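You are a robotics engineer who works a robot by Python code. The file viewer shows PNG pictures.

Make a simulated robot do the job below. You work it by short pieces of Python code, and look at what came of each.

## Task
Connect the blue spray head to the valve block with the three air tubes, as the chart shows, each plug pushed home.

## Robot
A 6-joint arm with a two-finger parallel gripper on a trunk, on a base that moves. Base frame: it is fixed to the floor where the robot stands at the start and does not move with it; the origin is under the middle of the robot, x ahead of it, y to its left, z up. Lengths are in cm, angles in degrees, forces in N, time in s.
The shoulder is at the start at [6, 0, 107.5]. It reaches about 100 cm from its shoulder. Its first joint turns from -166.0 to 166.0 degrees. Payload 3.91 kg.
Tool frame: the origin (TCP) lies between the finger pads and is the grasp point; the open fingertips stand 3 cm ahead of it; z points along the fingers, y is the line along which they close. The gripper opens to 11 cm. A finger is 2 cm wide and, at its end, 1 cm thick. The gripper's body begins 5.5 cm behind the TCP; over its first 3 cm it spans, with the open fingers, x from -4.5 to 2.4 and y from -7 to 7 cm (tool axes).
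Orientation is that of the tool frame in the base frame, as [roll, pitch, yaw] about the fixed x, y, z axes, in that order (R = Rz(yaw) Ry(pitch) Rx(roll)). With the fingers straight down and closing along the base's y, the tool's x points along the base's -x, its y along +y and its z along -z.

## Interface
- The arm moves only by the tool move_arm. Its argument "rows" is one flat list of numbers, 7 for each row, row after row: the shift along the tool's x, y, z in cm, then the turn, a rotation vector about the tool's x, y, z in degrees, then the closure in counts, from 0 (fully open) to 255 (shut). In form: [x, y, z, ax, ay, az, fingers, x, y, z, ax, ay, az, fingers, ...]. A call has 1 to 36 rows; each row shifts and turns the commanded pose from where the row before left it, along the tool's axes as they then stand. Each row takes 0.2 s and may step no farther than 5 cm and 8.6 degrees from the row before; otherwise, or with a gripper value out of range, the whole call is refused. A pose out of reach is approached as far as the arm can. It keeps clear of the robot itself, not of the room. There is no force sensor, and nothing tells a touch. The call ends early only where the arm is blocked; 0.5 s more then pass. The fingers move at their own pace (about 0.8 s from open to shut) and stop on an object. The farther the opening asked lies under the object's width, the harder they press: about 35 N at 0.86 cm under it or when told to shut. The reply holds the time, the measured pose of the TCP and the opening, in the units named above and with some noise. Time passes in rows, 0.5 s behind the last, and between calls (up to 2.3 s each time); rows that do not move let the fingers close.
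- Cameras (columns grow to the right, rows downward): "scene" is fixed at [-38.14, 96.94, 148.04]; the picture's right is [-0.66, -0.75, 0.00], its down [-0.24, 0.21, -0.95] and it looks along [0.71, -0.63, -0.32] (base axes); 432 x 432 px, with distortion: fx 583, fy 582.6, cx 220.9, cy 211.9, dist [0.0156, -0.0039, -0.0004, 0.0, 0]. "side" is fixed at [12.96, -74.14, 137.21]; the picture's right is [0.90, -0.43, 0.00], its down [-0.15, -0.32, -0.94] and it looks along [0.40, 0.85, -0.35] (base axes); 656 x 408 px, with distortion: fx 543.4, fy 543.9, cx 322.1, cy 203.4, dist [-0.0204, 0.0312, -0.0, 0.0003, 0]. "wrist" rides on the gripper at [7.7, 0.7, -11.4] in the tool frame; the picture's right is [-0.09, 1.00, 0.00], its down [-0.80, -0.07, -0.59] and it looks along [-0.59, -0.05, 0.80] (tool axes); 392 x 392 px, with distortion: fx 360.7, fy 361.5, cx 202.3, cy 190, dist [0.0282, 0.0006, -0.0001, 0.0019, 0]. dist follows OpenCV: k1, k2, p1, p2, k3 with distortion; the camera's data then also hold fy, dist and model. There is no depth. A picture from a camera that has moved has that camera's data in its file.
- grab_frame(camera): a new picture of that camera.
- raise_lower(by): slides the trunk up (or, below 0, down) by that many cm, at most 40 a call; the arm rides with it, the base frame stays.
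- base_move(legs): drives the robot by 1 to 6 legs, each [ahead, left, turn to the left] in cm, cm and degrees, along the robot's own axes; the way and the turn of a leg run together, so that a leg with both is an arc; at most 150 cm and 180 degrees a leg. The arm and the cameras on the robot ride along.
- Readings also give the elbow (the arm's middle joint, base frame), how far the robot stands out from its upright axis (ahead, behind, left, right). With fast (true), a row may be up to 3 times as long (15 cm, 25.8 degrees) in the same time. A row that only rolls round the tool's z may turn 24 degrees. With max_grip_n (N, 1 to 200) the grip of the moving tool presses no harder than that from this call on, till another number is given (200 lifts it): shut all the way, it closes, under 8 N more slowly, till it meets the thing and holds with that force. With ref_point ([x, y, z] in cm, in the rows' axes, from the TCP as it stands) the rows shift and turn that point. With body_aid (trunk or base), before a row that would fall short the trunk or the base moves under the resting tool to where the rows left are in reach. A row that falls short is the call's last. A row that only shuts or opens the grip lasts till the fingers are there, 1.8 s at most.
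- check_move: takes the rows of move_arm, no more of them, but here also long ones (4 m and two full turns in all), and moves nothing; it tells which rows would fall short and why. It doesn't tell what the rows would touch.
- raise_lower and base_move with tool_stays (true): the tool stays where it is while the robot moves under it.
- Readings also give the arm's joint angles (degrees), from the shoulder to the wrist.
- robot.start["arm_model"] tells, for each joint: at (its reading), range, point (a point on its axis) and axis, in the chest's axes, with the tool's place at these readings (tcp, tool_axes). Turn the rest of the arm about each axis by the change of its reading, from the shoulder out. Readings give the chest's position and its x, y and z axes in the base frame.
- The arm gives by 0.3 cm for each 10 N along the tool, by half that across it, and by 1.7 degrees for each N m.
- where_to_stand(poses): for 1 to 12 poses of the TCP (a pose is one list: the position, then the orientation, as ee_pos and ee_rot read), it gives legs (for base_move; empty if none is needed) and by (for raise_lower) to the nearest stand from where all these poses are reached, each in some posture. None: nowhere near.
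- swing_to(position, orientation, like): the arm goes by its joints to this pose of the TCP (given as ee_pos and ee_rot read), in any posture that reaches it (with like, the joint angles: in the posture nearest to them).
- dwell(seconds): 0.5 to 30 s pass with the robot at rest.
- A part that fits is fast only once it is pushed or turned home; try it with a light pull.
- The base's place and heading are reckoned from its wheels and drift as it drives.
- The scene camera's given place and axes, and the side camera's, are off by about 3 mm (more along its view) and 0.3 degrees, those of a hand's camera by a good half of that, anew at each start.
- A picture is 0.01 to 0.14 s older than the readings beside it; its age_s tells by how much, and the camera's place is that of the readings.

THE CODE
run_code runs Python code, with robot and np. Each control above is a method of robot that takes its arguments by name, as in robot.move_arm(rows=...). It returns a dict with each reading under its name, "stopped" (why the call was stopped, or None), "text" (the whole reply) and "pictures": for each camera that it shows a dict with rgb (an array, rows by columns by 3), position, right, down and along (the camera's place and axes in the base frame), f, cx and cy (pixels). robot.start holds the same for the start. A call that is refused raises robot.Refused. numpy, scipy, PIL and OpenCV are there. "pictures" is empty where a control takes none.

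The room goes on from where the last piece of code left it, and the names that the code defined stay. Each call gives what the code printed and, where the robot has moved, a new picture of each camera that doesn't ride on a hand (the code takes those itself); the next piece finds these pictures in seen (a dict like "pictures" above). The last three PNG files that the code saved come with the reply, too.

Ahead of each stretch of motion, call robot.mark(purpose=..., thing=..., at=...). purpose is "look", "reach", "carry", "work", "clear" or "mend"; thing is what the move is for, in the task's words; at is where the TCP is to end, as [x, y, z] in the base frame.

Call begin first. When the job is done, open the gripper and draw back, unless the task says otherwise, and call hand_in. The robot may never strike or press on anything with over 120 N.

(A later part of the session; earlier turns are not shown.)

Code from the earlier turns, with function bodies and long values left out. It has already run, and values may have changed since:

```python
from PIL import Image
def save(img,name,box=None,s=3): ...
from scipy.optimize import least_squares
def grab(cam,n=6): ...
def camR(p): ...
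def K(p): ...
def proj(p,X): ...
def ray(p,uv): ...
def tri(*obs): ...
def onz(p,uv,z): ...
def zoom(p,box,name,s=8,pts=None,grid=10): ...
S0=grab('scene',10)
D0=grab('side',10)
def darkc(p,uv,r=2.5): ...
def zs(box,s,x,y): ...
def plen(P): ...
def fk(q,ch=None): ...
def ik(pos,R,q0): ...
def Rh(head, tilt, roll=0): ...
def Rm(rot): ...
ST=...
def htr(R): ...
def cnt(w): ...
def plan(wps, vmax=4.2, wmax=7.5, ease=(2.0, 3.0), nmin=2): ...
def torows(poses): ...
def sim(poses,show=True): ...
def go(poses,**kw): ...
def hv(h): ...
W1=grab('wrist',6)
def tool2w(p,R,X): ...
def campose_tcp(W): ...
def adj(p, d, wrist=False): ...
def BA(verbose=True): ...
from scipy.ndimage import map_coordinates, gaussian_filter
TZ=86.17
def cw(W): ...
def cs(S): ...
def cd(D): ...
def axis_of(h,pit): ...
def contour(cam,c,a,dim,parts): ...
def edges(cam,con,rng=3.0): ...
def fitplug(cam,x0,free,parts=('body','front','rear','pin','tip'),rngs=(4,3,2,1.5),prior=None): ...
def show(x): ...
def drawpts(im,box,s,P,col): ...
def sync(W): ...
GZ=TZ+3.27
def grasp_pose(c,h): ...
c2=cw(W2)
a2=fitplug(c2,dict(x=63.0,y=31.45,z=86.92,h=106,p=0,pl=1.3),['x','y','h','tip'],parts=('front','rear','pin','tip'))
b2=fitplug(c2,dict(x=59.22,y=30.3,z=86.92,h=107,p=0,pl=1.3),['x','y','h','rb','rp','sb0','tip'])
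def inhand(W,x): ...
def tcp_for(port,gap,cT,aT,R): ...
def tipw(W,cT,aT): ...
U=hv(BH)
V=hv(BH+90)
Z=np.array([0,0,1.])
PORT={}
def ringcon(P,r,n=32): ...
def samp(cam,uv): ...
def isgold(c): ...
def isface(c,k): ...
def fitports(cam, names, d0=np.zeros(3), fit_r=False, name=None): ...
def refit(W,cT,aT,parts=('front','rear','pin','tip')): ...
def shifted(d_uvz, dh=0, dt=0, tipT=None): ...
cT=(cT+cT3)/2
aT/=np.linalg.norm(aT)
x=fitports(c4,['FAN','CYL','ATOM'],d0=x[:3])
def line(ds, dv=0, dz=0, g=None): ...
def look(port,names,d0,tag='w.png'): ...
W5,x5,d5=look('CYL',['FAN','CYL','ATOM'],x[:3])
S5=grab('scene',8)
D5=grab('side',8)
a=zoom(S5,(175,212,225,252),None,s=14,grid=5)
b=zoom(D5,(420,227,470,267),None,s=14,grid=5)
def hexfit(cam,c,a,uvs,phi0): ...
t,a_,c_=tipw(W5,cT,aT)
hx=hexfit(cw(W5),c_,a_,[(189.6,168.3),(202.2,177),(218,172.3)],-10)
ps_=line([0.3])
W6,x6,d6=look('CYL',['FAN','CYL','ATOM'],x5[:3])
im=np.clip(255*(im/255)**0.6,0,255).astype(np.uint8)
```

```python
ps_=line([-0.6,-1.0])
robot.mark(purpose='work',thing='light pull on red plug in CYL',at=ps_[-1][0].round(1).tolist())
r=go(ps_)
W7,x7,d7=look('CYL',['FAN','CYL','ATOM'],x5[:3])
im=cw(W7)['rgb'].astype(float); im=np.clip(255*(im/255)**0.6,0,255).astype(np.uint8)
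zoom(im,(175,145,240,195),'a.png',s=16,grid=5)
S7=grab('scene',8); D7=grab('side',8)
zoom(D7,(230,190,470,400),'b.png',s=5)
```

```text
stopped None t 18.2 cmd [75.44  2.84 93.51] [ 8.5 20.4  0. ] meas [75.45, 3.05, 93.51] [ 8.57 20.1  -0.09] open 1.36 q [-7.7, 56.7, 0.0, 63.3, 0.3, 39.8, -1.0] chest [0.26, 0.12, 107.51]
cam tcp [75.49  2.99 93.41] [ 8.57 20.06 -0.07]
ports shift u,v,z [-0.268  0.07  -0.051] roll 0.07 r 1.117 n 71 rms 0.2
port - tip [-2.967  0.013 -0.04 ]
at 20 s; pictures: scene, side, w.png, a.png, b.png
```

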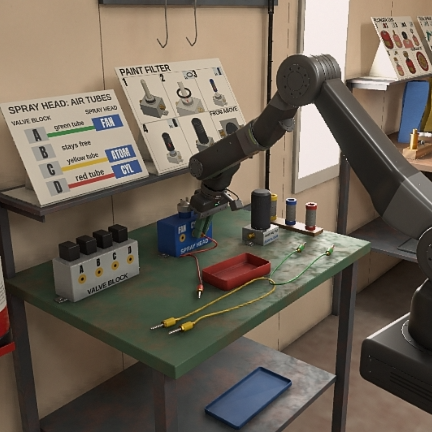

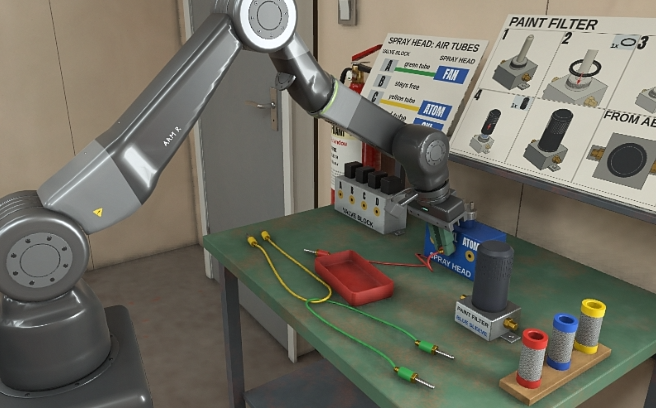

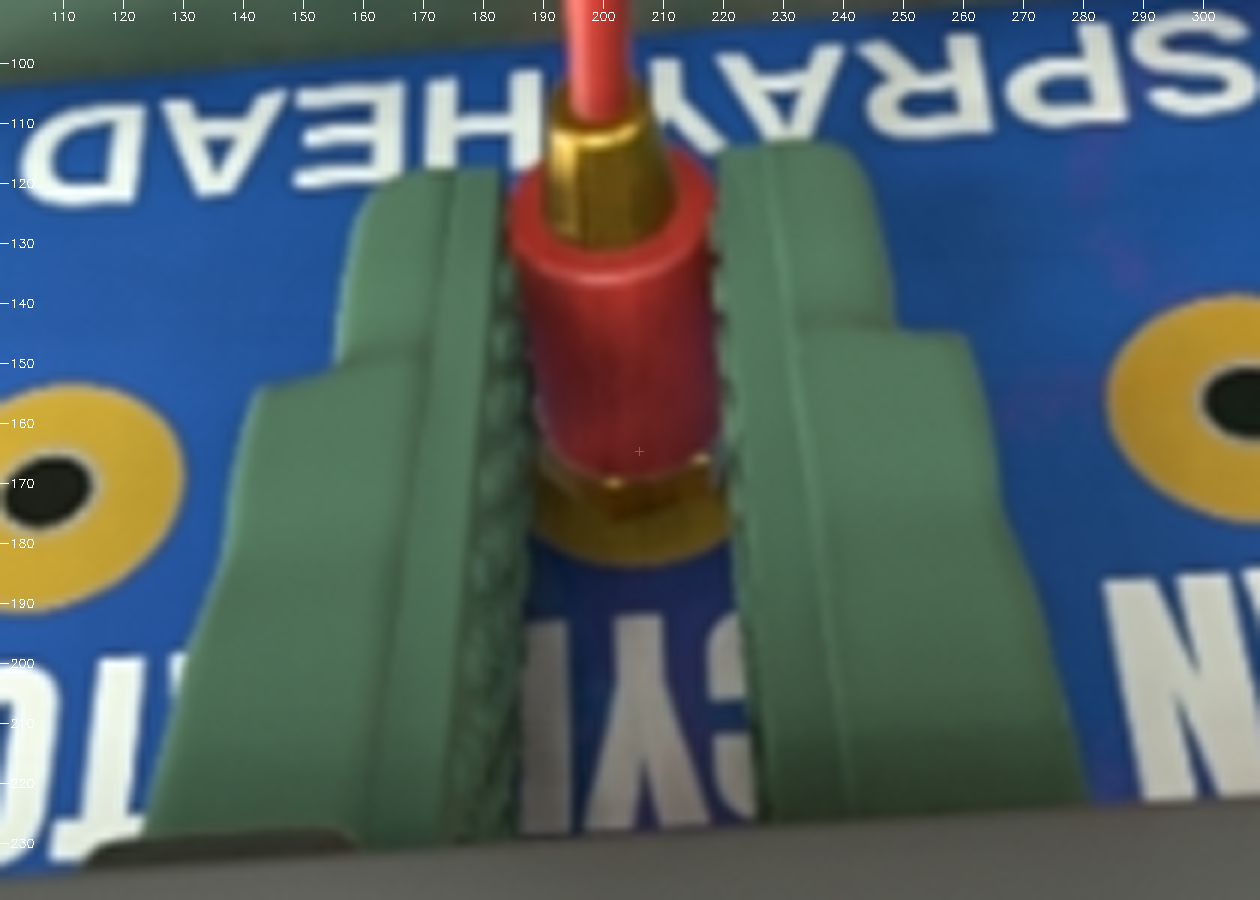

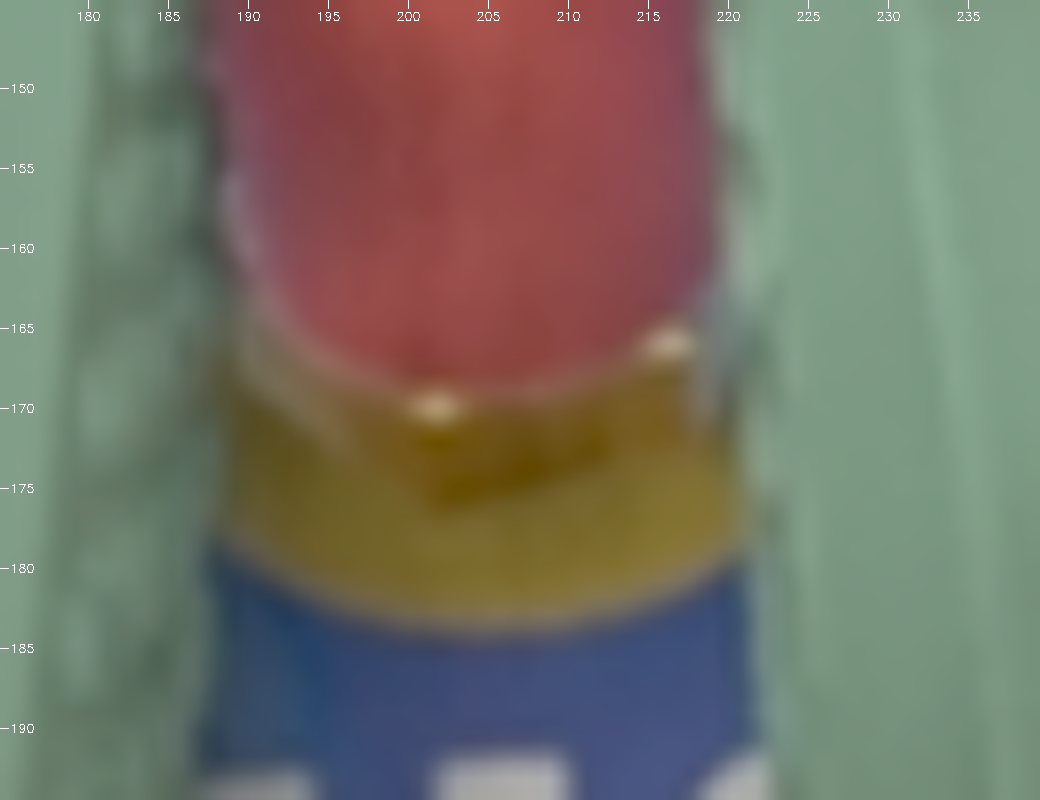

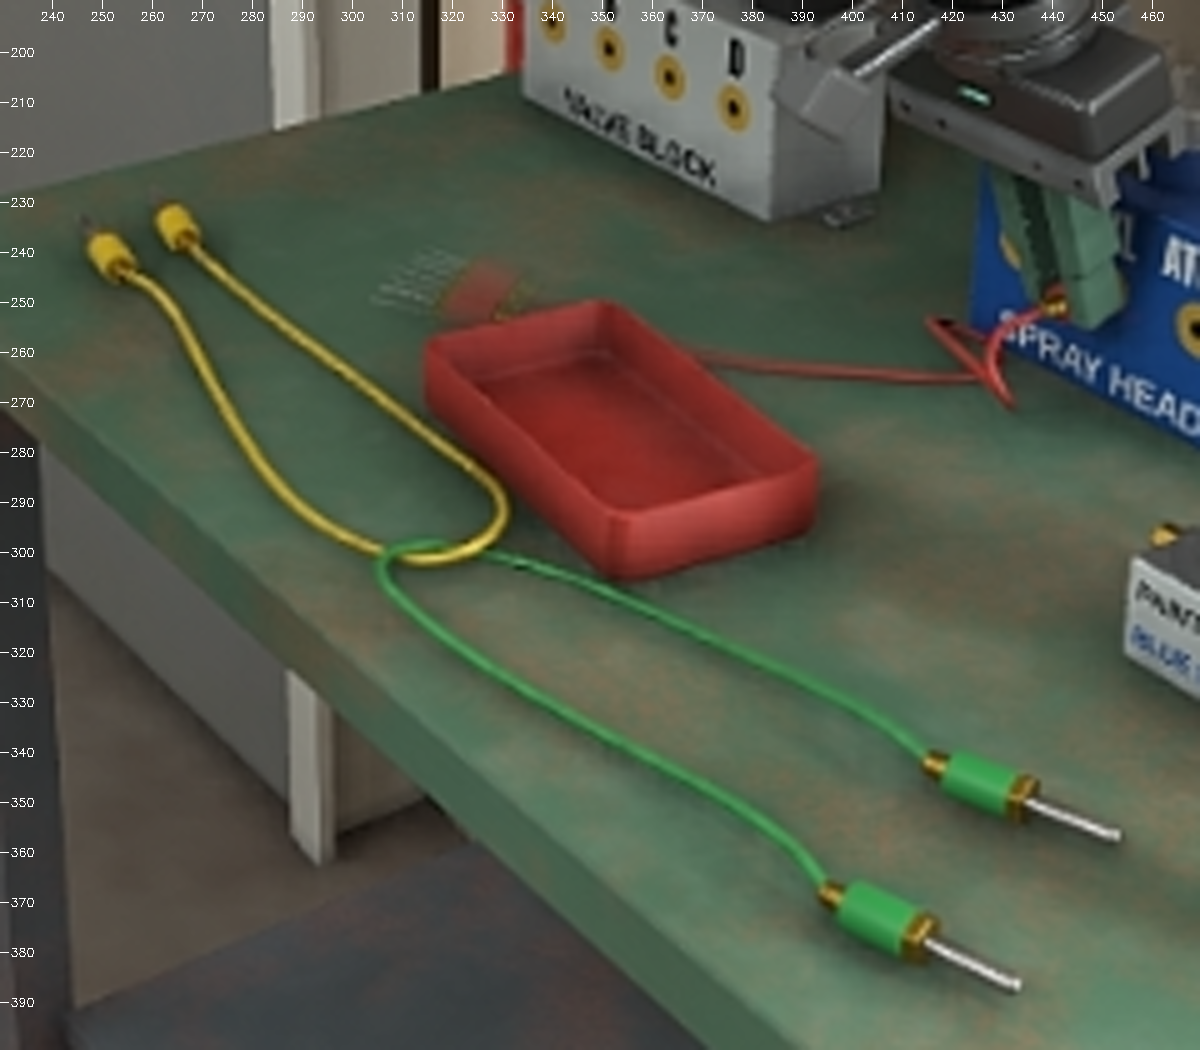

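```python
robot.mark(purpose='clear',thing='red plug in CYL',at=[66,14,99])
p0=ST['p'].copy(); Rr=ST['R']
ps_=[(p0,Rr,cnt(3.0))]
g_=ST['g']; ST['g']=cnt(3.0)
ps_+=plan([(p0-1.6*U+3.2*Z,(8.5,20.4,0),cnt(3.0)),((70,6.5,99.5),(35,20,0),cnt(3.0)),((66,15,99),(90,20,0),cnt(3.0))])
ST['g']=g_
r=go(ps_)
F=[robot.grab_frame(camera='side') for i in range(6)]
print([f['text'] for f in F], F[0]['taken'])
ims=[zoom(f['pictures']['side'],(230,200,480,408),None,s=2,grid=0) for f in F]
Image.fromarray(np.vstack([np.hstack(ims[:3]),np.hstack(ims[3:])])).save('a.png')
W=grab('wrist',1); zoom(W,(0,0,392,260),'w.png',s=3,grid=20)
```

```text
stopped None t 24.5 cmd [66. 15. 99.] [90. 20.  0.] meas [65.77, 15.12, 98.93] [89.73 20.    0.09] open 3.08 q [-13.5, 49.6, 0.0, 63.2, 21.6, 63.9, -85.3] chest [0.12, 0.07, 107.52]
['taken', 'taken', 'taken', 'taken', 'taken', 'taken']
at 26 s; pictures: scene, side, a.png, w.png
```

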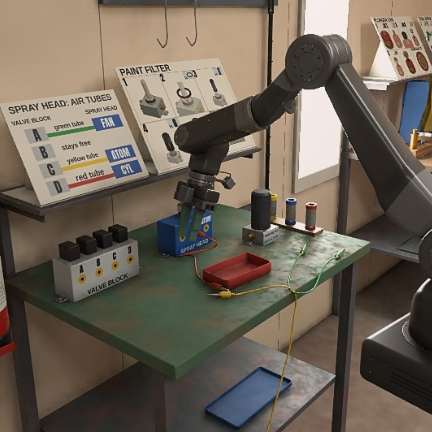

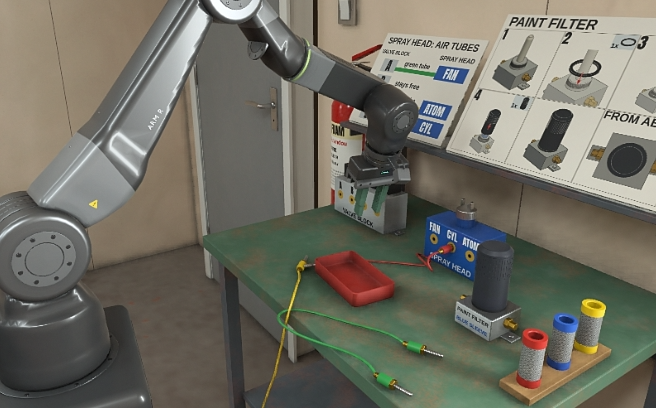

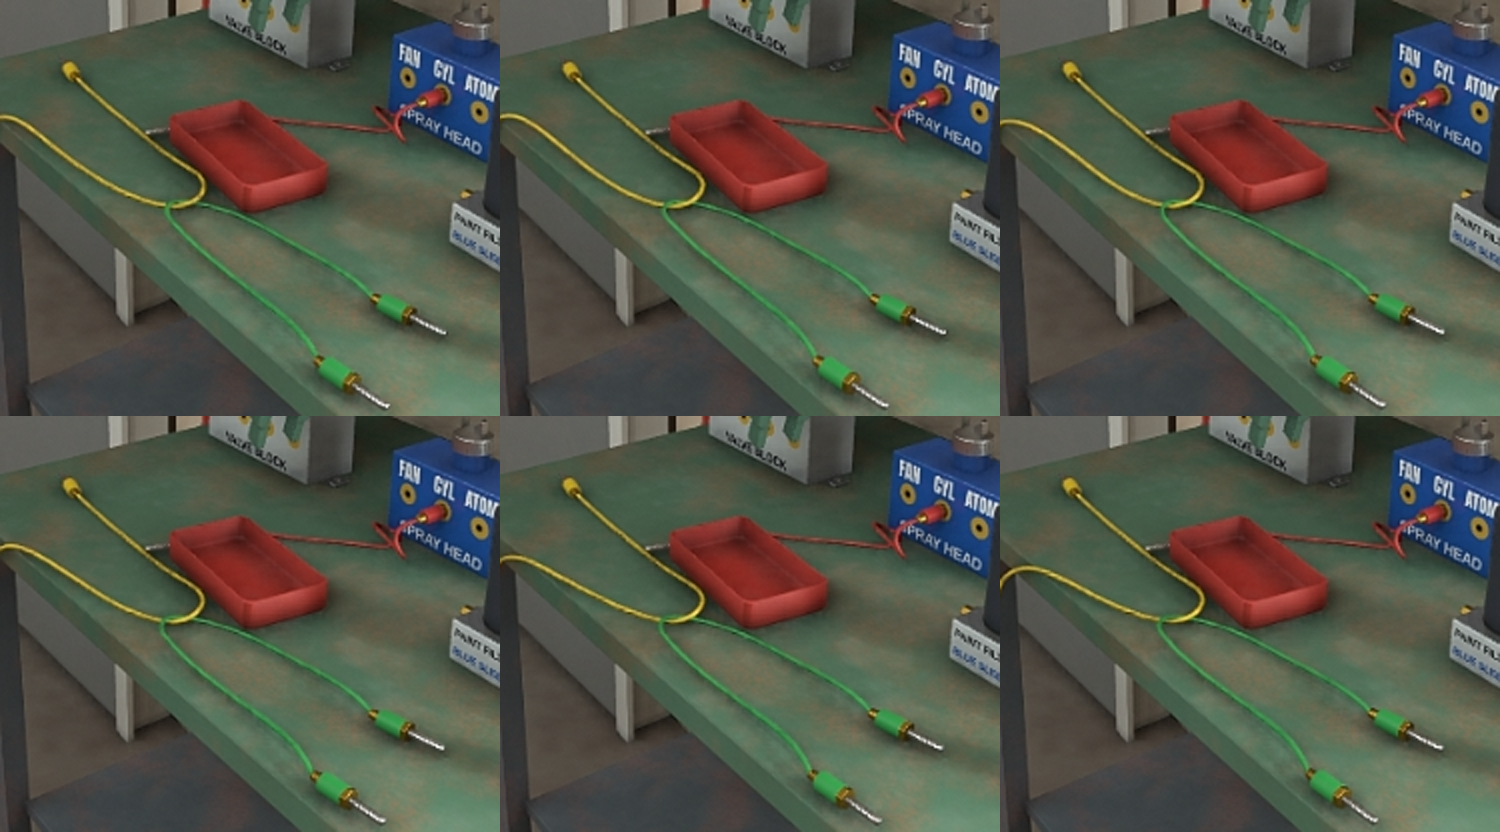

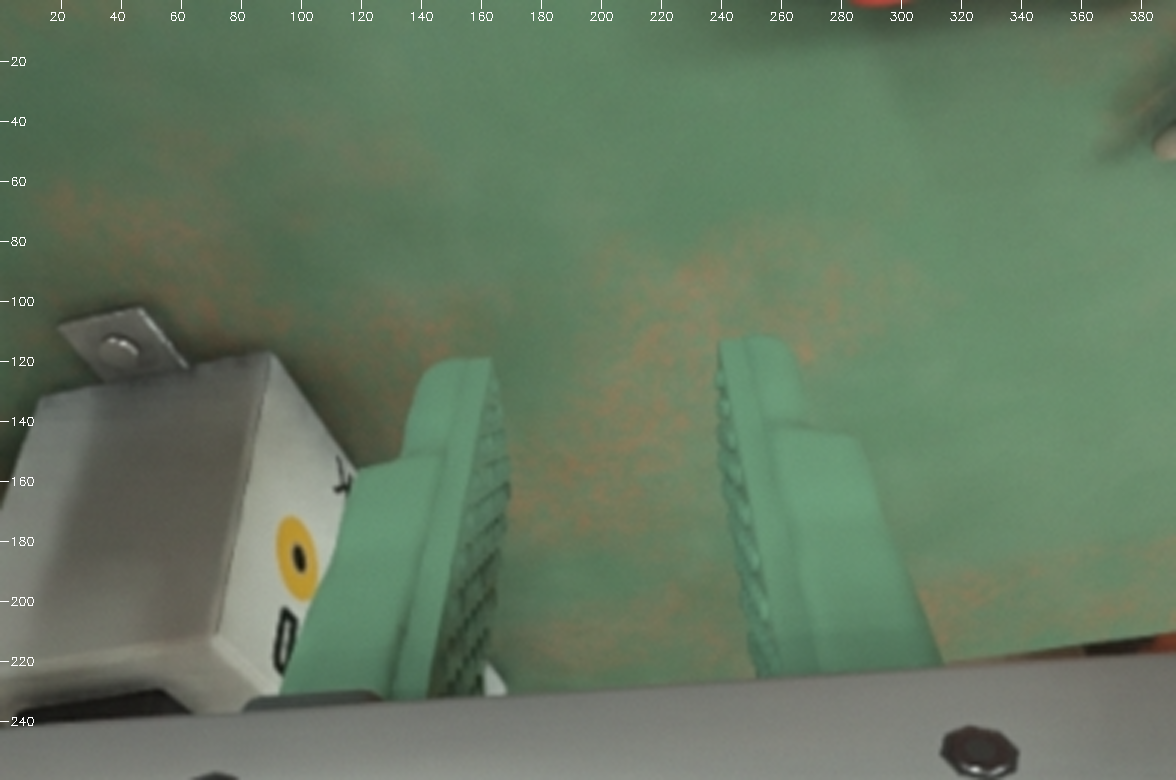

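```python
SS=seen['scene']; DD=seen['side']
zoom(SS,(170,225,370,432),'a.png',s=6)
zoom(DD,(230,235,460,408),'b.png',s=6)
print(SS['age_s'],DD['age_s'])
```

```text
0.036 0.021
at 26 s; pictures: a.png, b.png
```

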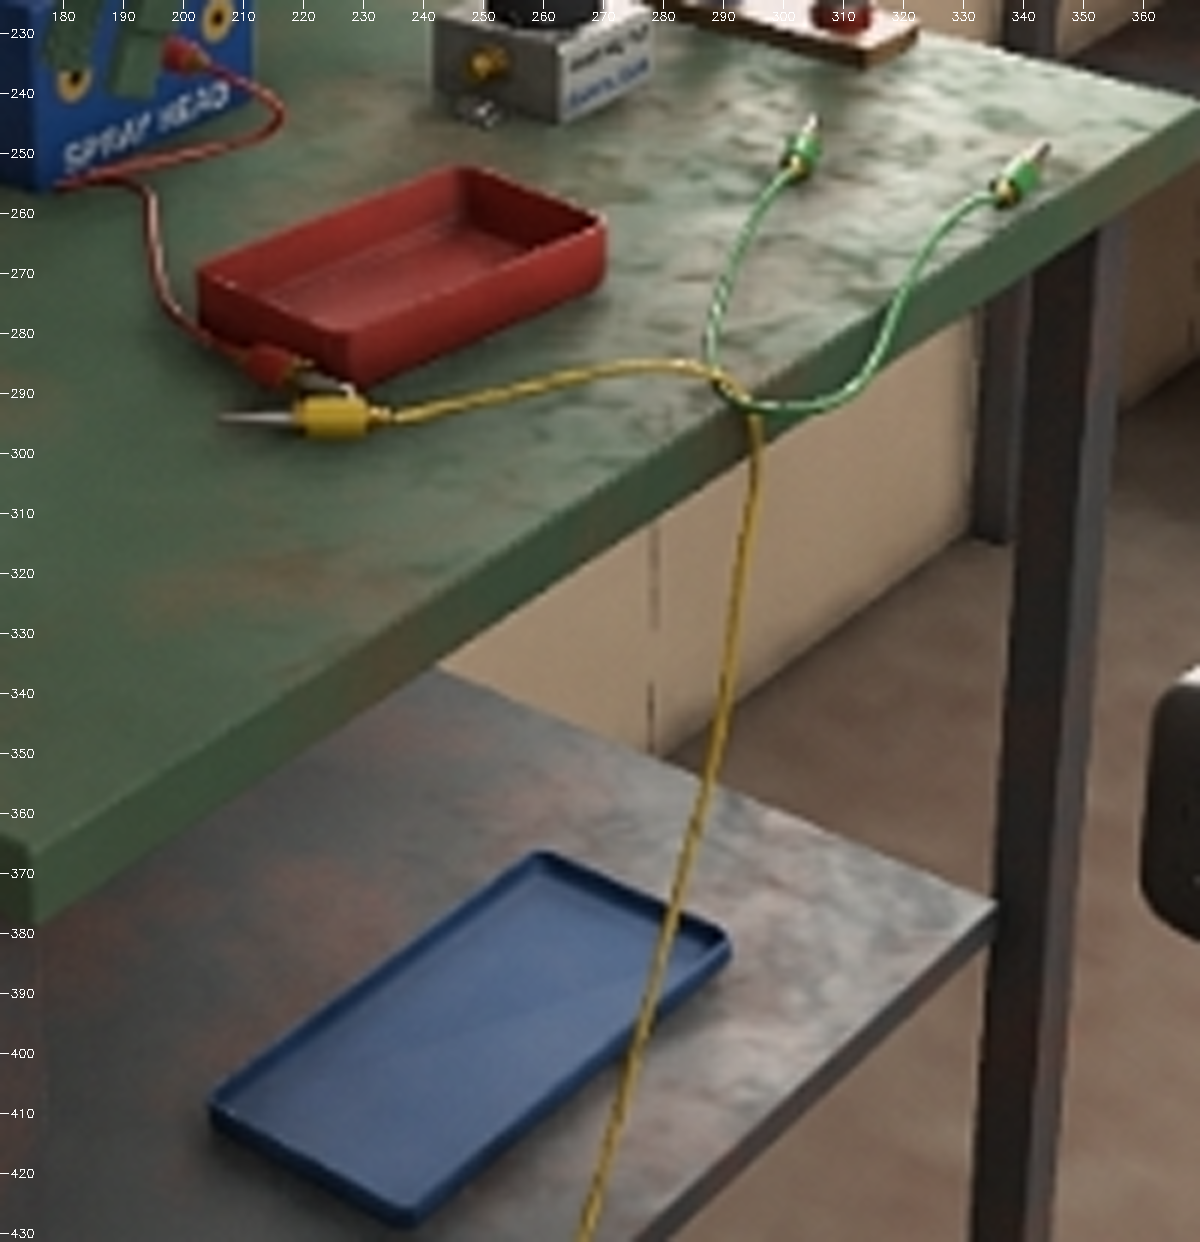

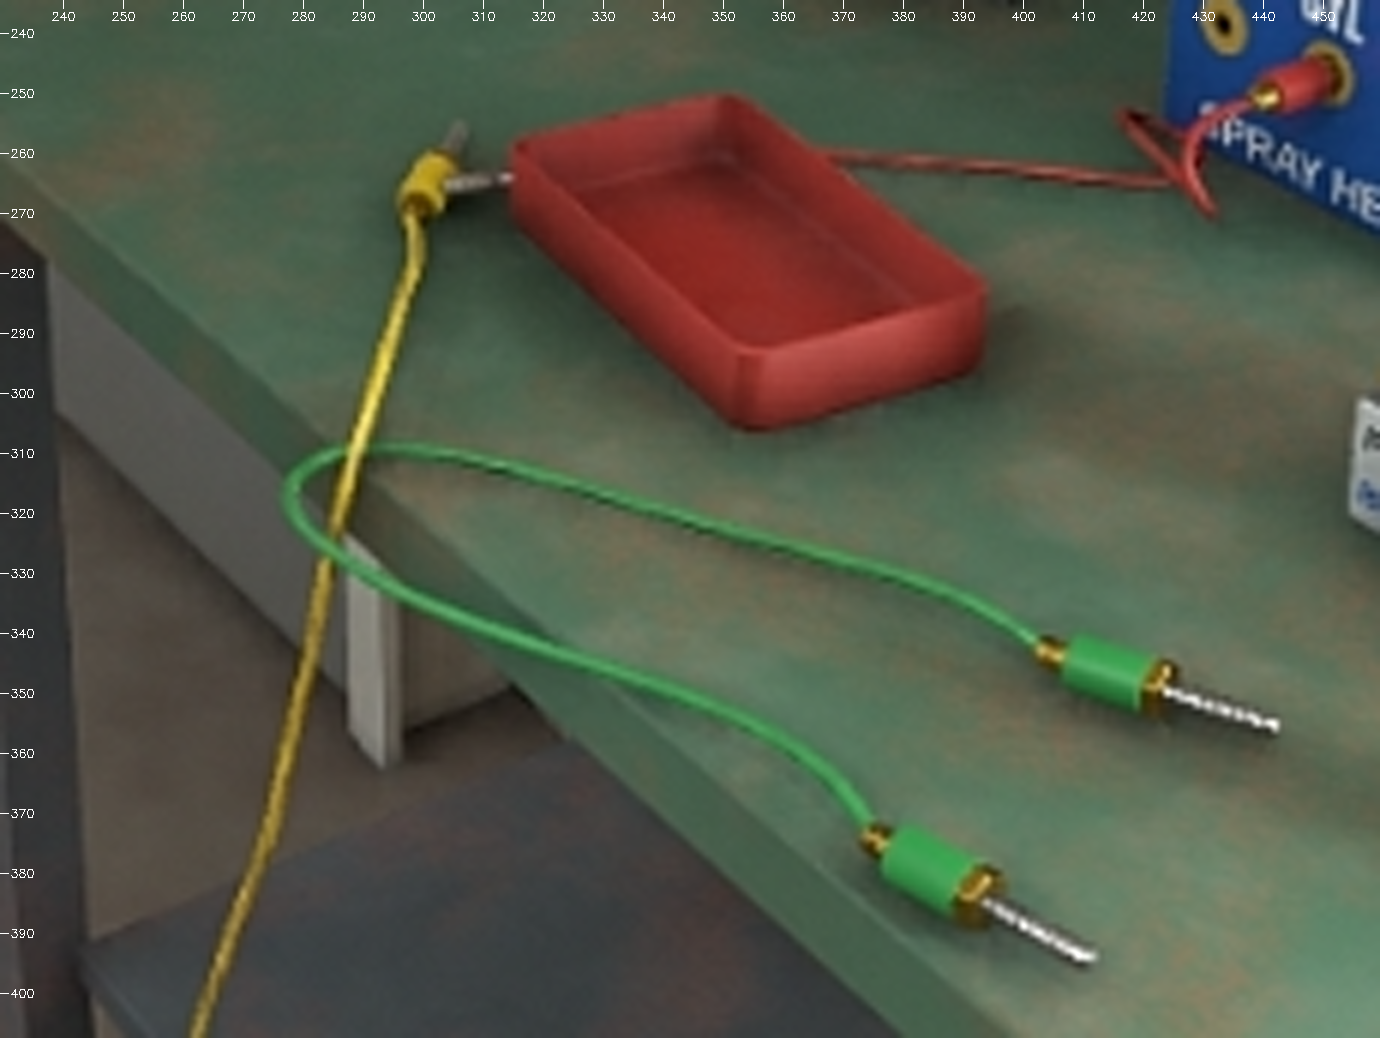

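```python
f1=robot.grab_frame(camera='side'); f2=robot.grab_frame(camera='side')
print(f1['taken'],f1['pictures']['side']['age_s'],f2['pictures']['side']['age_s'])
ims=[zoom(p,(230,235,460,408),None,s=3) for p in (DD,f1['pictures']['side'],f2['pictures']['side'])]
Image.fromarray(np.hstack(ims)).save('a.png')
bS=(170,225);bD=(230,235)
for k,a,b in [('y1',(333,417),(427,183)),('y1tip',(220,418),(460,122)),('g1',(803,150),(1110,675)),('g1tip',(815,115),(1280,727)),('g2',(1020,180),(935,872)),('g2tip',(1047,143),(1098,960)),('r2tip',(355,393),(445,185))]:
    Xk,e=tri((cs(SS),zs(bS,6,*a)),(cd(DD),zs(bD,6,*b))); print(k,Xk.round(2),e)
print(onz(cs(SS),zs(bS,6,270,365),86.92))
```

```text
0.034 0.041
y1 [51.35 16.33 86.84] [array([0.12, 0.18]), array([ 0.13, -0.21])]
y1tip [54.04 19.74 87.  ] [array([-0.03, -0.04]), array([-0.03,  0.05])]
g1 [ 56.38 -16.76  86.99] [array([0.28, 0.41]), array([ 0.44, -0.76])]
g1tip [ 58.91 -20.48  86.98] [array([0.12, 0.18]), array([ 0.2 , -0.35])]
g2 [ 48.07 -21.55  86.93] [array([-0.04, -0.05]), array([-0.06,  0.09])]
g2tip [ 49.79 -25.78  86.98] [array([-0., -0.]), array([-0.,  0.])]
r2tip [51.48 15.06 87.36] [array([0.18, 0.28]), array([ 0.2 , -0.33])]
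[56.29810283 15.24721829 86.92      ]
at 28 s; pictures: none, as the robot has not moved
```

View /workdir/runs/start0/a.png

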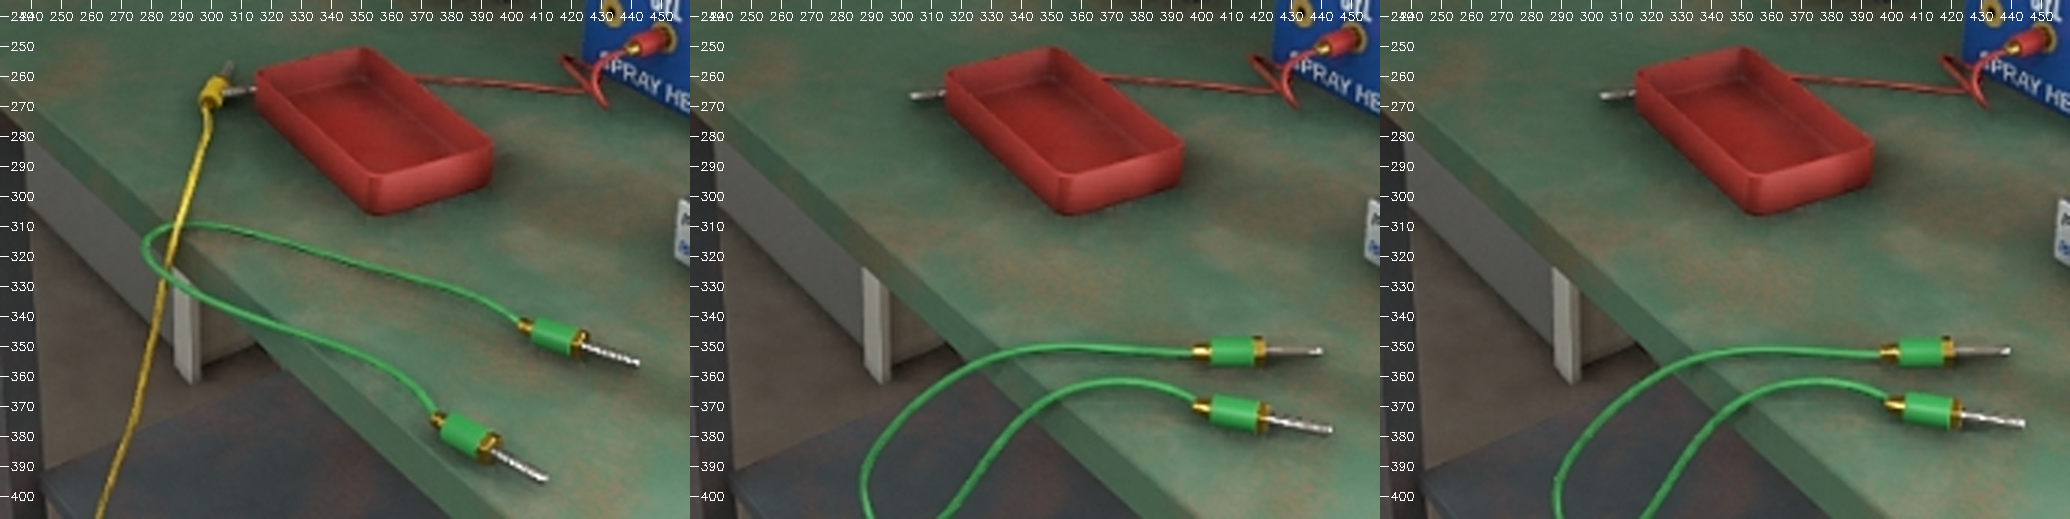

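```python
from scipy import ndimage as ndi
def cmask(img,col):
    f=img.astype(float); s=f.sum(2)+1; r,g,b=f[...,0]/s,f[...,1]/s,f[...,2]/s
    if col=='green': return (g>0.475)&(f[...,1]>70)&(r<0.3)
    if col=='red': return (r>0.5)&(g<0.27)&(f[...,0]>70)
    if col=='yellow': return (b<0.2)&(r>0.38)&(g>0.35)&(f[...,0]>90)
    if col=='brass': return (b<0.22)&(r>0.4)&(g>0.3)
def findplugs(cam,col,z,near=None,maxd=12):
    img=cam['rgb']; m=cmask(img,col); dt=ndi.distance_transform_edt(m)
    f=img.astype(float); s=f.sum(2)+1; ch=f/s[...,None]
    brass=gaussian_filter(cmask(img,'brass').astype(float),0.7)
    grey=gaussian_filter(np.exp(-(((ch[...,1]-0.335)/0.03)**2+((ch[...,0]-0.35)/0.06)**2)),0.7)
    mm=gaussian_filter(m.astype(float),0.7)
    ref=np.r_[near[:2],z]; sc_=cam['f']/((ref-cam['position'])@camR(cam)[2])
    lab,n=ndi.label(dt>0.42*sc_); out=[]
    for i in range(1,n+1):
        v,u=ndi.center_of_mass(lab==i); c=onz(cam,(u,v),z)
        if np.linalg.norm(c[:2]-ref[:2])>maxd: continue
        hs=np.arange(-180,180,1.0); best=[]
        A=np.c_[np.cos(np.radians(hs)),np.sin(np.radians(hs)),0*hs]
        def S(im,ss,dz):
            Pp=(c[None,None]+A[:,None]*np.array(ss)[None,:,None]+Z*dz).reshape(-1,3); uv=proj(cam,Pp)
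            return map_coordinates(im,[uv[:,1],uv[:,0]],order=1).reshape(len(hs),-1).mean(1)
        score=2*S(grey,[2.6,3,3.4,3.8,4.2],0)+S(brass,[1.35],0.6)+S(brass,[-1.5,-1.8],0.3)+S(mm,[-2.6,-3.0],0)+S(mm,[-0.8,0.8],0.5)
        score=ndi.gaussian_filter1d(score,2,mode='wrap'); j=np.argmax(score)
        out.append(dict(c=c,h=hs[j],score=score[j],uv=(u,v)))
    return out
for p in (DD,f1['pictures']['side'],f2['pictures']['side']):
    print([(o['c'].round(2),o['h'],round(o['score'],2)) for o in findplugs(cd(p),'green',86.92,(53,-19))])
print([(o['c'].round(2),o['h'],round(o['score'],2)) for o in findplugs(cw(W1),'red',86.92,(61,31))])
print([(o['c'].round(2),o['h'],round(o['score'],2)) for o in findplugs(cd(D0),'green',86.92,(53,-19))])
ps_=plan([((60,-2,100),(30,20,0),cnt(3.0)),((52.5,-16.5,94.6),(-22,20,0),cnt(3.0))],vmax=4.8,wmax=8.3,ease=(1.5,2.5))
sim(ps_)
```

```text
[(array([ 56.29, -15.81,  86.92]), np.float64(-63.0), np.float64(2.15)), (array([ 55.63, -16.51,  86.92]), np.float64(-48.0), np.float64(2.24)), (array([ 55.62, -16.8 ,  86.92]), np.float64(-46.0), np.float64(2.31)), (array([ 47.92, -21.32,  86.92]), np.float64(-68.0), np.float64(3.43))]
[(array([ 54.98, -17.65,  86.92]), np.float64(-23.0), np.float64(3.97)), (array([ 51.45, -21.7 ,  86.92]), np.float64(-30.0), np.float64(2.14)), (array([ 51.98, -22.2 ,  86.92]), np.float64(-31.0), np.float64(3.92))]
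[(array([ 54.9 , -17.6 ,  86.92]), np.float64(-21.0), np.float64(4.36)), (array([ 51.71, -21.57,  86.92]), np.float64(-27.0), np.float64(2.15)), (array([ 52.36, -22.13,  86.92]), np.float64(-27.0), np.float64(3.76))]
[(array([59.12, 30.67, 86.92]), np.float64(108.0), np.float64(4.45)), (array([62.88, 31.83, 86.92]), np.float64(105.0), np.float64(5.21))]
[(array([ 55.19, -14.88,  86.92]), np.float64(-71.0), np.float64(3.24)), (array([ 51.32, -16.14,  86.92]), np.float64(-68.0), np.float64(2.74))]
[65.8 14.2 99.1] [87. 20.  0.] 185 [-13.  49.   0.  64.  22.  63. -84.] 0.0
[65.1 12.  99.4] [79. 20.  0.] 185 [-11.  47.   0.  68.  22.  59. -79.] 0.0
[64.4  9.7 99.7] [72. 20.  0.] 185 [ -9.  45.   0.  71.  21.  56. -73.] 0.0
[63.7  7.5 99.8] [64. 20.  0.] 185 [ -8.  43.   0.  75.  21.  52. -67.] 0.0
[62.9  5.2 99.9] [56. 20.  0.] 185 [ -6.  41.   0.  78.  20.  49. -61.] 0.0
[ 62.   3. 100.] [48. 20.  0.] 185 [ -4.  40.   0.  81.  19.  46. -55.] 0.0
[ 61.1   0.8 100. ] [40. 20.  0.] 185 [ -3.  38.   0.  84.  18.  43. -48.] 0.0
[ 60.2  -1.5 100. ] [32. 20.  0.] 185 [ -1.  37.   0.  87.  16.  40. -41.] 0.0
[59.3 -3.7 99.9] [24. 20.  0.] 185 [  0.  36.   0.  90.  13.  37. -34.] 0.0
[58.2 -5.9 99.5] [16. 20.  0.] 185 [  2.  35.   0.  92.  11.  34. -26.] 0.0
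[57.1 -8.1 98.8] [ 8. 20.  0.] 185 [  3.  35.   0.  95.   8.  31. -18.] 0.0
[ 56.  -10.3  97.9] [ 0. 20.  0.] 185 [ 5. 35.  0. 97.  4. 28. -8.] 0.0
[ 54.8 -12.5  96.8] [-8. 20.  0.] 185 [  7.  36.   0. 100.  -1.  24.   1.] 0.0
[ 53.5 -14.7  95.6] [-16.  20.   0.] 185 [  9.  37.   0. 102.  -7.  21.  13.] 0.0
[ 52.8 -16.1  94.9] [-20.  20.   0.] 185 [ 10.  38.   0. 104. -11.  19.  20.] 0.0
[ 52.5 -16.5  94.6] [-22.  20.   0.] 185 [ 11.  38.   0. 104. -12.  19.  23.] 0.0
at 28 s; pictures: none, as the robot has not moved
```

```python
def cmask(img,col):
    f=gaussian_filter(img.astype(float),(0.6,0.6,0)); s=f.sum(2)+1; r,g,b=f[...,0]/s,f[...,1]/s,f[...,2]/s
    if col=='green': return (g>0.455)&(f[...,1]>70)&(r<0.3)
    if col=='red': return (r>0.5)&(g<0.27)&(f[...,0]>70)
    if col=='yellow': return (b<0.2)&(r>0.38)&(g>0.35)&(f[...,0]>90)
    if col=='brass': return (b<0.22)&(r>0.4)&(g>0.3)
def merged(L):
    L=sorted(L,key=lambda o:-o['score']); out=[]
    for o in L:
        if all(np.linalg.norm(o['c']-q['c'])>1.6 for q in out): out.append(o)
    return out
def pr(L): print([(o['c'].round(2).tolist(),float(o['h']),round(float(o['score']),2)) for o in L])
for p in (DD,f1['pictures']['side'],f2['pictures']['side']): pr(merged(findplugs(cd(p),'green',86.92,(53,-19))))
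def wristfit(W,col,near,z=86.92,maxd=4):
    cam=cw(W); L=merged(findplugs(cam,col,z,near,maxd)); pr(L)
    L=[o for o in L if o['score']>2.2]
    if not L: return None
    o=min(L,key=lambda o:np.linalg.norm(o['c'][:2]-np.array(near[:2]))); c=o['c']-0.3*hv(o['h'])
    x=fitplug(cam,dict(x=c[0],y=c[1],z=z,h=o['h'],p=0),['x','y','h'],rngs=(6,4,3,2)); show(x); return x
def drawfit(W,x,name,box=(110,0,300,200),s=5):
    im=zoom(W,box,None,s=s,grid=20)
    if x: drawpts(im,box,s,x['E'],(0,255,255)); drawpts(im,box,s,x['P'],(0,0,255))
    Image.fromarray(im).save(name)
x=wristfit(W1,'red',(63,31.4))
def pick(c,h,op=3.2,z=None):
    g=grasp_pose(c,h)
    if z is not None: g[2]=z
    ps_=plan([(g+[0,0,2.2]-0.2*hv(h),(h,20,0),cnt(op)),(g,(h,20,0),cnt(op))],vmax=2.2,ease=(1.5,2.5))
    ps_.append((g,Rh(h,20),255)); return go(ps_)
# ---- live
Da=grab('side',1); L=[o for o in merged(findplugs(cd(Da),'green',86.92,(53,-19),maxd=16)) if o['score']>2.5]; pr(L)
zoom(Da,(280,280,500,408),'d1.png',s=5)
if L:
    o=max(L,key=lambda o:o['c']@V); g=grasp_pose(o['c'],o['h']); pre=g+[0,0,5]-1.0*hv(o['h'])
    robot.mark(purpose='reach',thing='green tube, first plug',at=g.round(1).tolist())
    mid=(ST['p']+pre)/2; mid[2]=99.5
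    r=go(plan([(mid,((90+o['h'])/2,20,0),cnt(3.4)),(pre,(o['h'],20,0),cnt(3.4))],vmax=4.8,wmax=8.3,ease=(1.5,2.5)))
    Wa=grab('wrist',1); xa=wristfit(Wa,'green',o['c'],maxd=5)
    Wb=grab('wrist',1); xb=wristfit(Wb,'green',o['c'],maxd=5); drawfit(Wb,xb,'w1.png',(60,0,350,220),4)
    if xa and xb and xb['rms']<0.7 and np.hypot(xa['x']-xb['x'],xa['y']-xb['y'])<0.25 and abs(xb['h']-o['h'])<25:
        off=np.mean([np.array(r['ee_pos']),campose_tcp(Wb)[0]],0)-ST['p']; print('off',off.round(2))
        pick((xb['x']-off[0],xb['y']-off[1]),xb['h'],3.4,z=GZ-0.03)
        Wg=grab('wrist',2); zoom(Wg,(100,50,300,250),'w2.png',s=5,grid=20)
```

```text
[([56.2, -16.62, 86.92], -56.0, 3.73), ([47.88, -21.31, 86.92], -68.0, 3.27)]
[([52.31, -21.7, 86.92], -42.0, 4.31), ([55.02, -17.53, 86.92], -23.0, 4.28)]
[([54.82, -17.69, 86.92], -21.0, 4.93), ([52.59, -21.59, 86.92], -37.0, 4.47)]
[([62.88, 31.82, 86.92], 105.0, 5.2), ([59.12, 30.67, 86.92], 108.0, 4.44)]
{'rb': 0.755, 'rp': 0.3, 'sb0': -1.07, 'sb1': 1.07, 'tip': 4.75, 'x': 62.997, 'y': 31.458, 'z': 86.92, 'h': 105.943, 'p': 0.0, 'rms': 0.273}
[([55.59, -22.16, 86.92], -8.0, 4.48), ([54.95, -19.08, 86.92], -2.0, 4.41), ([44.76, -21.86, 86.92], -159.0, 2.88)]
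stopped None t 33.6 cmd [ 53.03 -19.02  94.44] [-2. 20.  0.] meas [52.82, -18.95, 94.46] [-2.3 19.9  0. ] open 3.35 q [16.9, 38.7, 0.0, 97.4, 12.1, 24.9, -24.8] chest [0.14, -0.14, 107.54]
[([56.86, -20.25, 86.92], -3.0, 2.88)]
{'rb': 0.755, 'rp': 0.3, 'sb0': -1.07, 'sb1': 1.07, 'tip': 4.75, 'x': 56.342, 'y': -20.46, 'z': 86.92, 'h': 0.272, 'p': 0.0, 'rms': 0.305}
[([57.34, -20.64, 86.92], 6.0, 2.8)]
{'rb': 0.755, 'rp': 0.3, 'sb0': -1.07, 'sb1': 1.07, 'tip': 4.75, 'x': 56.793, 'y': -20.818, 'z': 86.92, 'h': 3.923, 'p': 0.0, 'rms': 0.854}
at 34 s; pictures: scene, side, d1.png, w1.png
```

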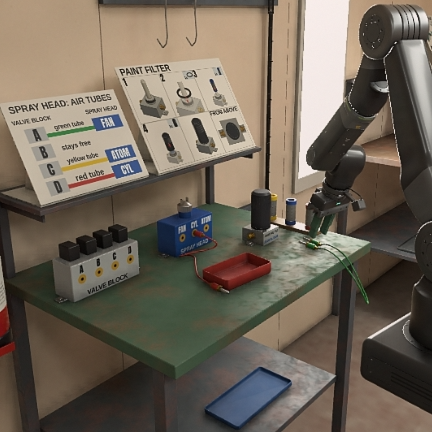

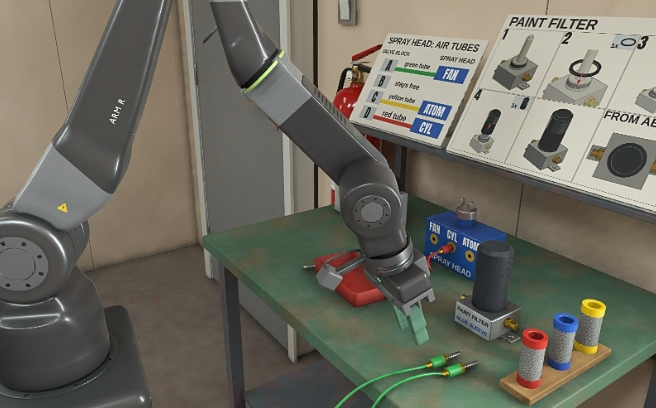

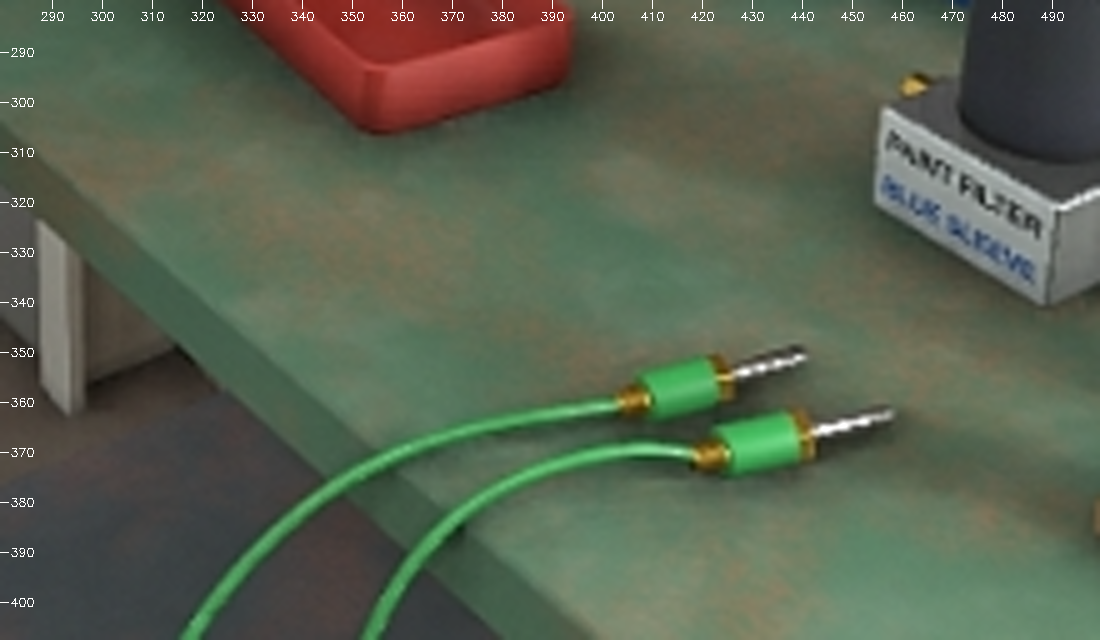

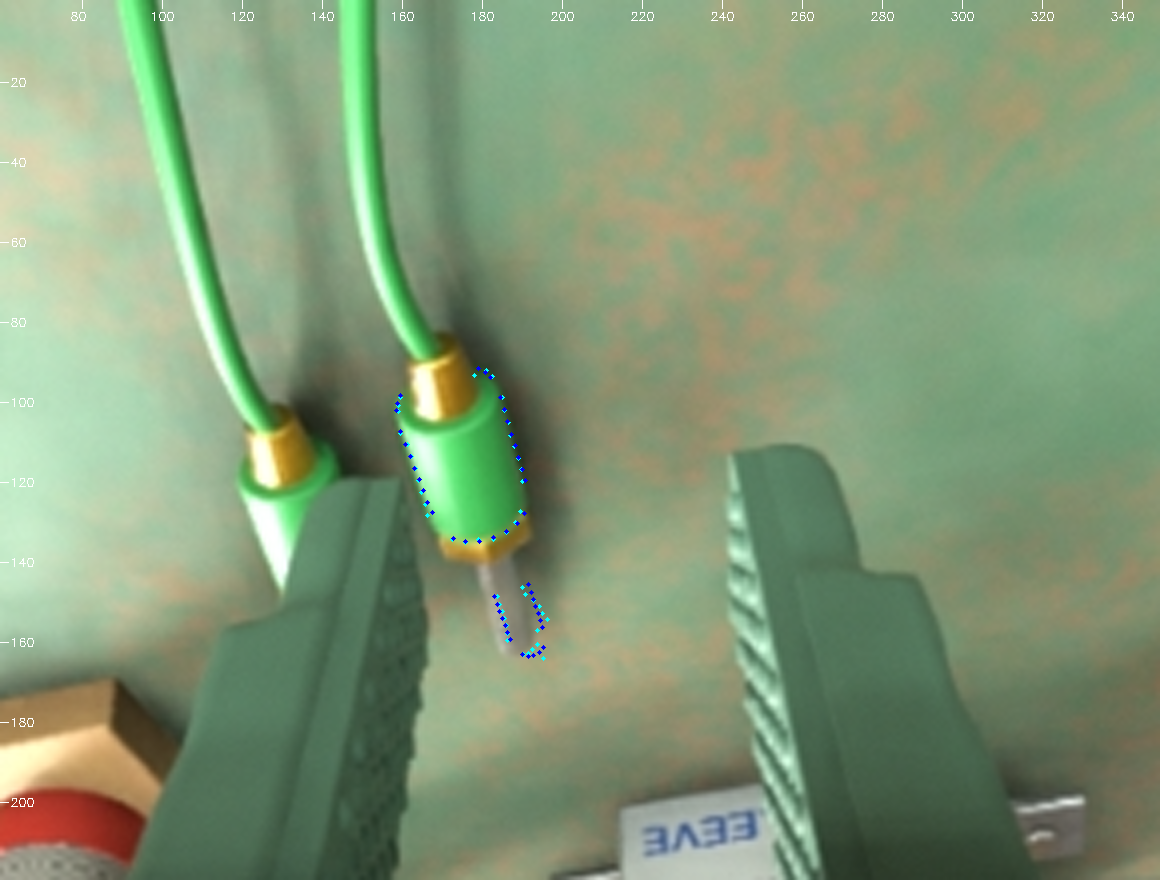

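```python
c0s,c0d=cs(S0),cd(D0)
print('blue top',tri((c0s,(290.5,199.3)),(c0d,(565.3,318.8))))
print('yel top',tri((c0s,(272,194.8)),(c0d,(593.4,304))))
zt=tri((c0s,(290.5,199.3)),(c0d,(565.3,318.8)))[0][2]
print('red top',onz(c0d,(534.8,334.5),zt))
for uv in [(498.5,385),(528.5,405),(609.5,354)]: print('rack',onz(c0d,uv,TZ).round(1))
print('filter',tri((c0s,(260.5,190.5)),(c0d,(495,247)))[0])
for uv in [(454,319.5),(489,340.5),(511,342.5)]: print('filterblock',onz(c0d,uv,TZ).round(1))
for uv in [(203,236.5),(260,283),(300,315),(400,401)]: print('edge',onz(c0d,uv,TZ).round(1))
pr(merged(findplugs(cd(seen['side']),'green',86.92,(57,-21),maxd=8)))
zoom(seen['side'],(370,310,520,408),'a.png',s=8)
drawfit(Wa,xa,'b.png',(60,0,350,220),4)
import time
t0=time.time(); x=wristfit(Wa,'green',(56,-20)); print(time.time()-t0)
```

```text
blue top (array([ 72.84007139, -29.39687945,  94.74801029]), [array([0.  , 0.01]), array([ 0.01, -0.02])])
yel top (array([ 79.61975847, -28.46459451,  94.84992259]), [array([-0.07, -0.17]), array([-0.16,  0.35])])
red top [ 65.95270678 -30.42345812  94.74801029]
rack [ 62.5 -28.6  86.2]
rack [ 63.4 -33.4  86.2]
rack [ 83.1 -30.3  86.2]
filter [ 71.69058575 -15.41294217 100.45337317]
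filterblock [ 67.5 -12.3  86.2]
filterblock [ 68.7 -19.6  86.2]
filterblock [ 71.5 -21.6  86.2]
edge [37.1 40.1 86.2]
edge [41.7 13.9 86.2]
edge [44.3  0.2 86.2]
edge [ 48.1 -25.4  86.2]
[([58.51, -23.3, 86.92], -57.0, 2.75), ([57.76, -20.98, 86.92], 0.0, 2.68), ([57.44, -24.54, 86.92], 10.0, 2.47)]
[([56.85, -20.25, 86.92], -3.0, 2.92)]
{'rb': 0.755, 'rp': 0.3, 'sb0': -1.07, 'sb1': 1.07, 'tip': 4.75, 'x': 56.342, 'y': -20.46, 'z': 86.92, 'h': 0.272, 'p': 0.0, 'rms': 0.305}
0.5785410404205322
at 34 s; pictures: a.png, b.png
```

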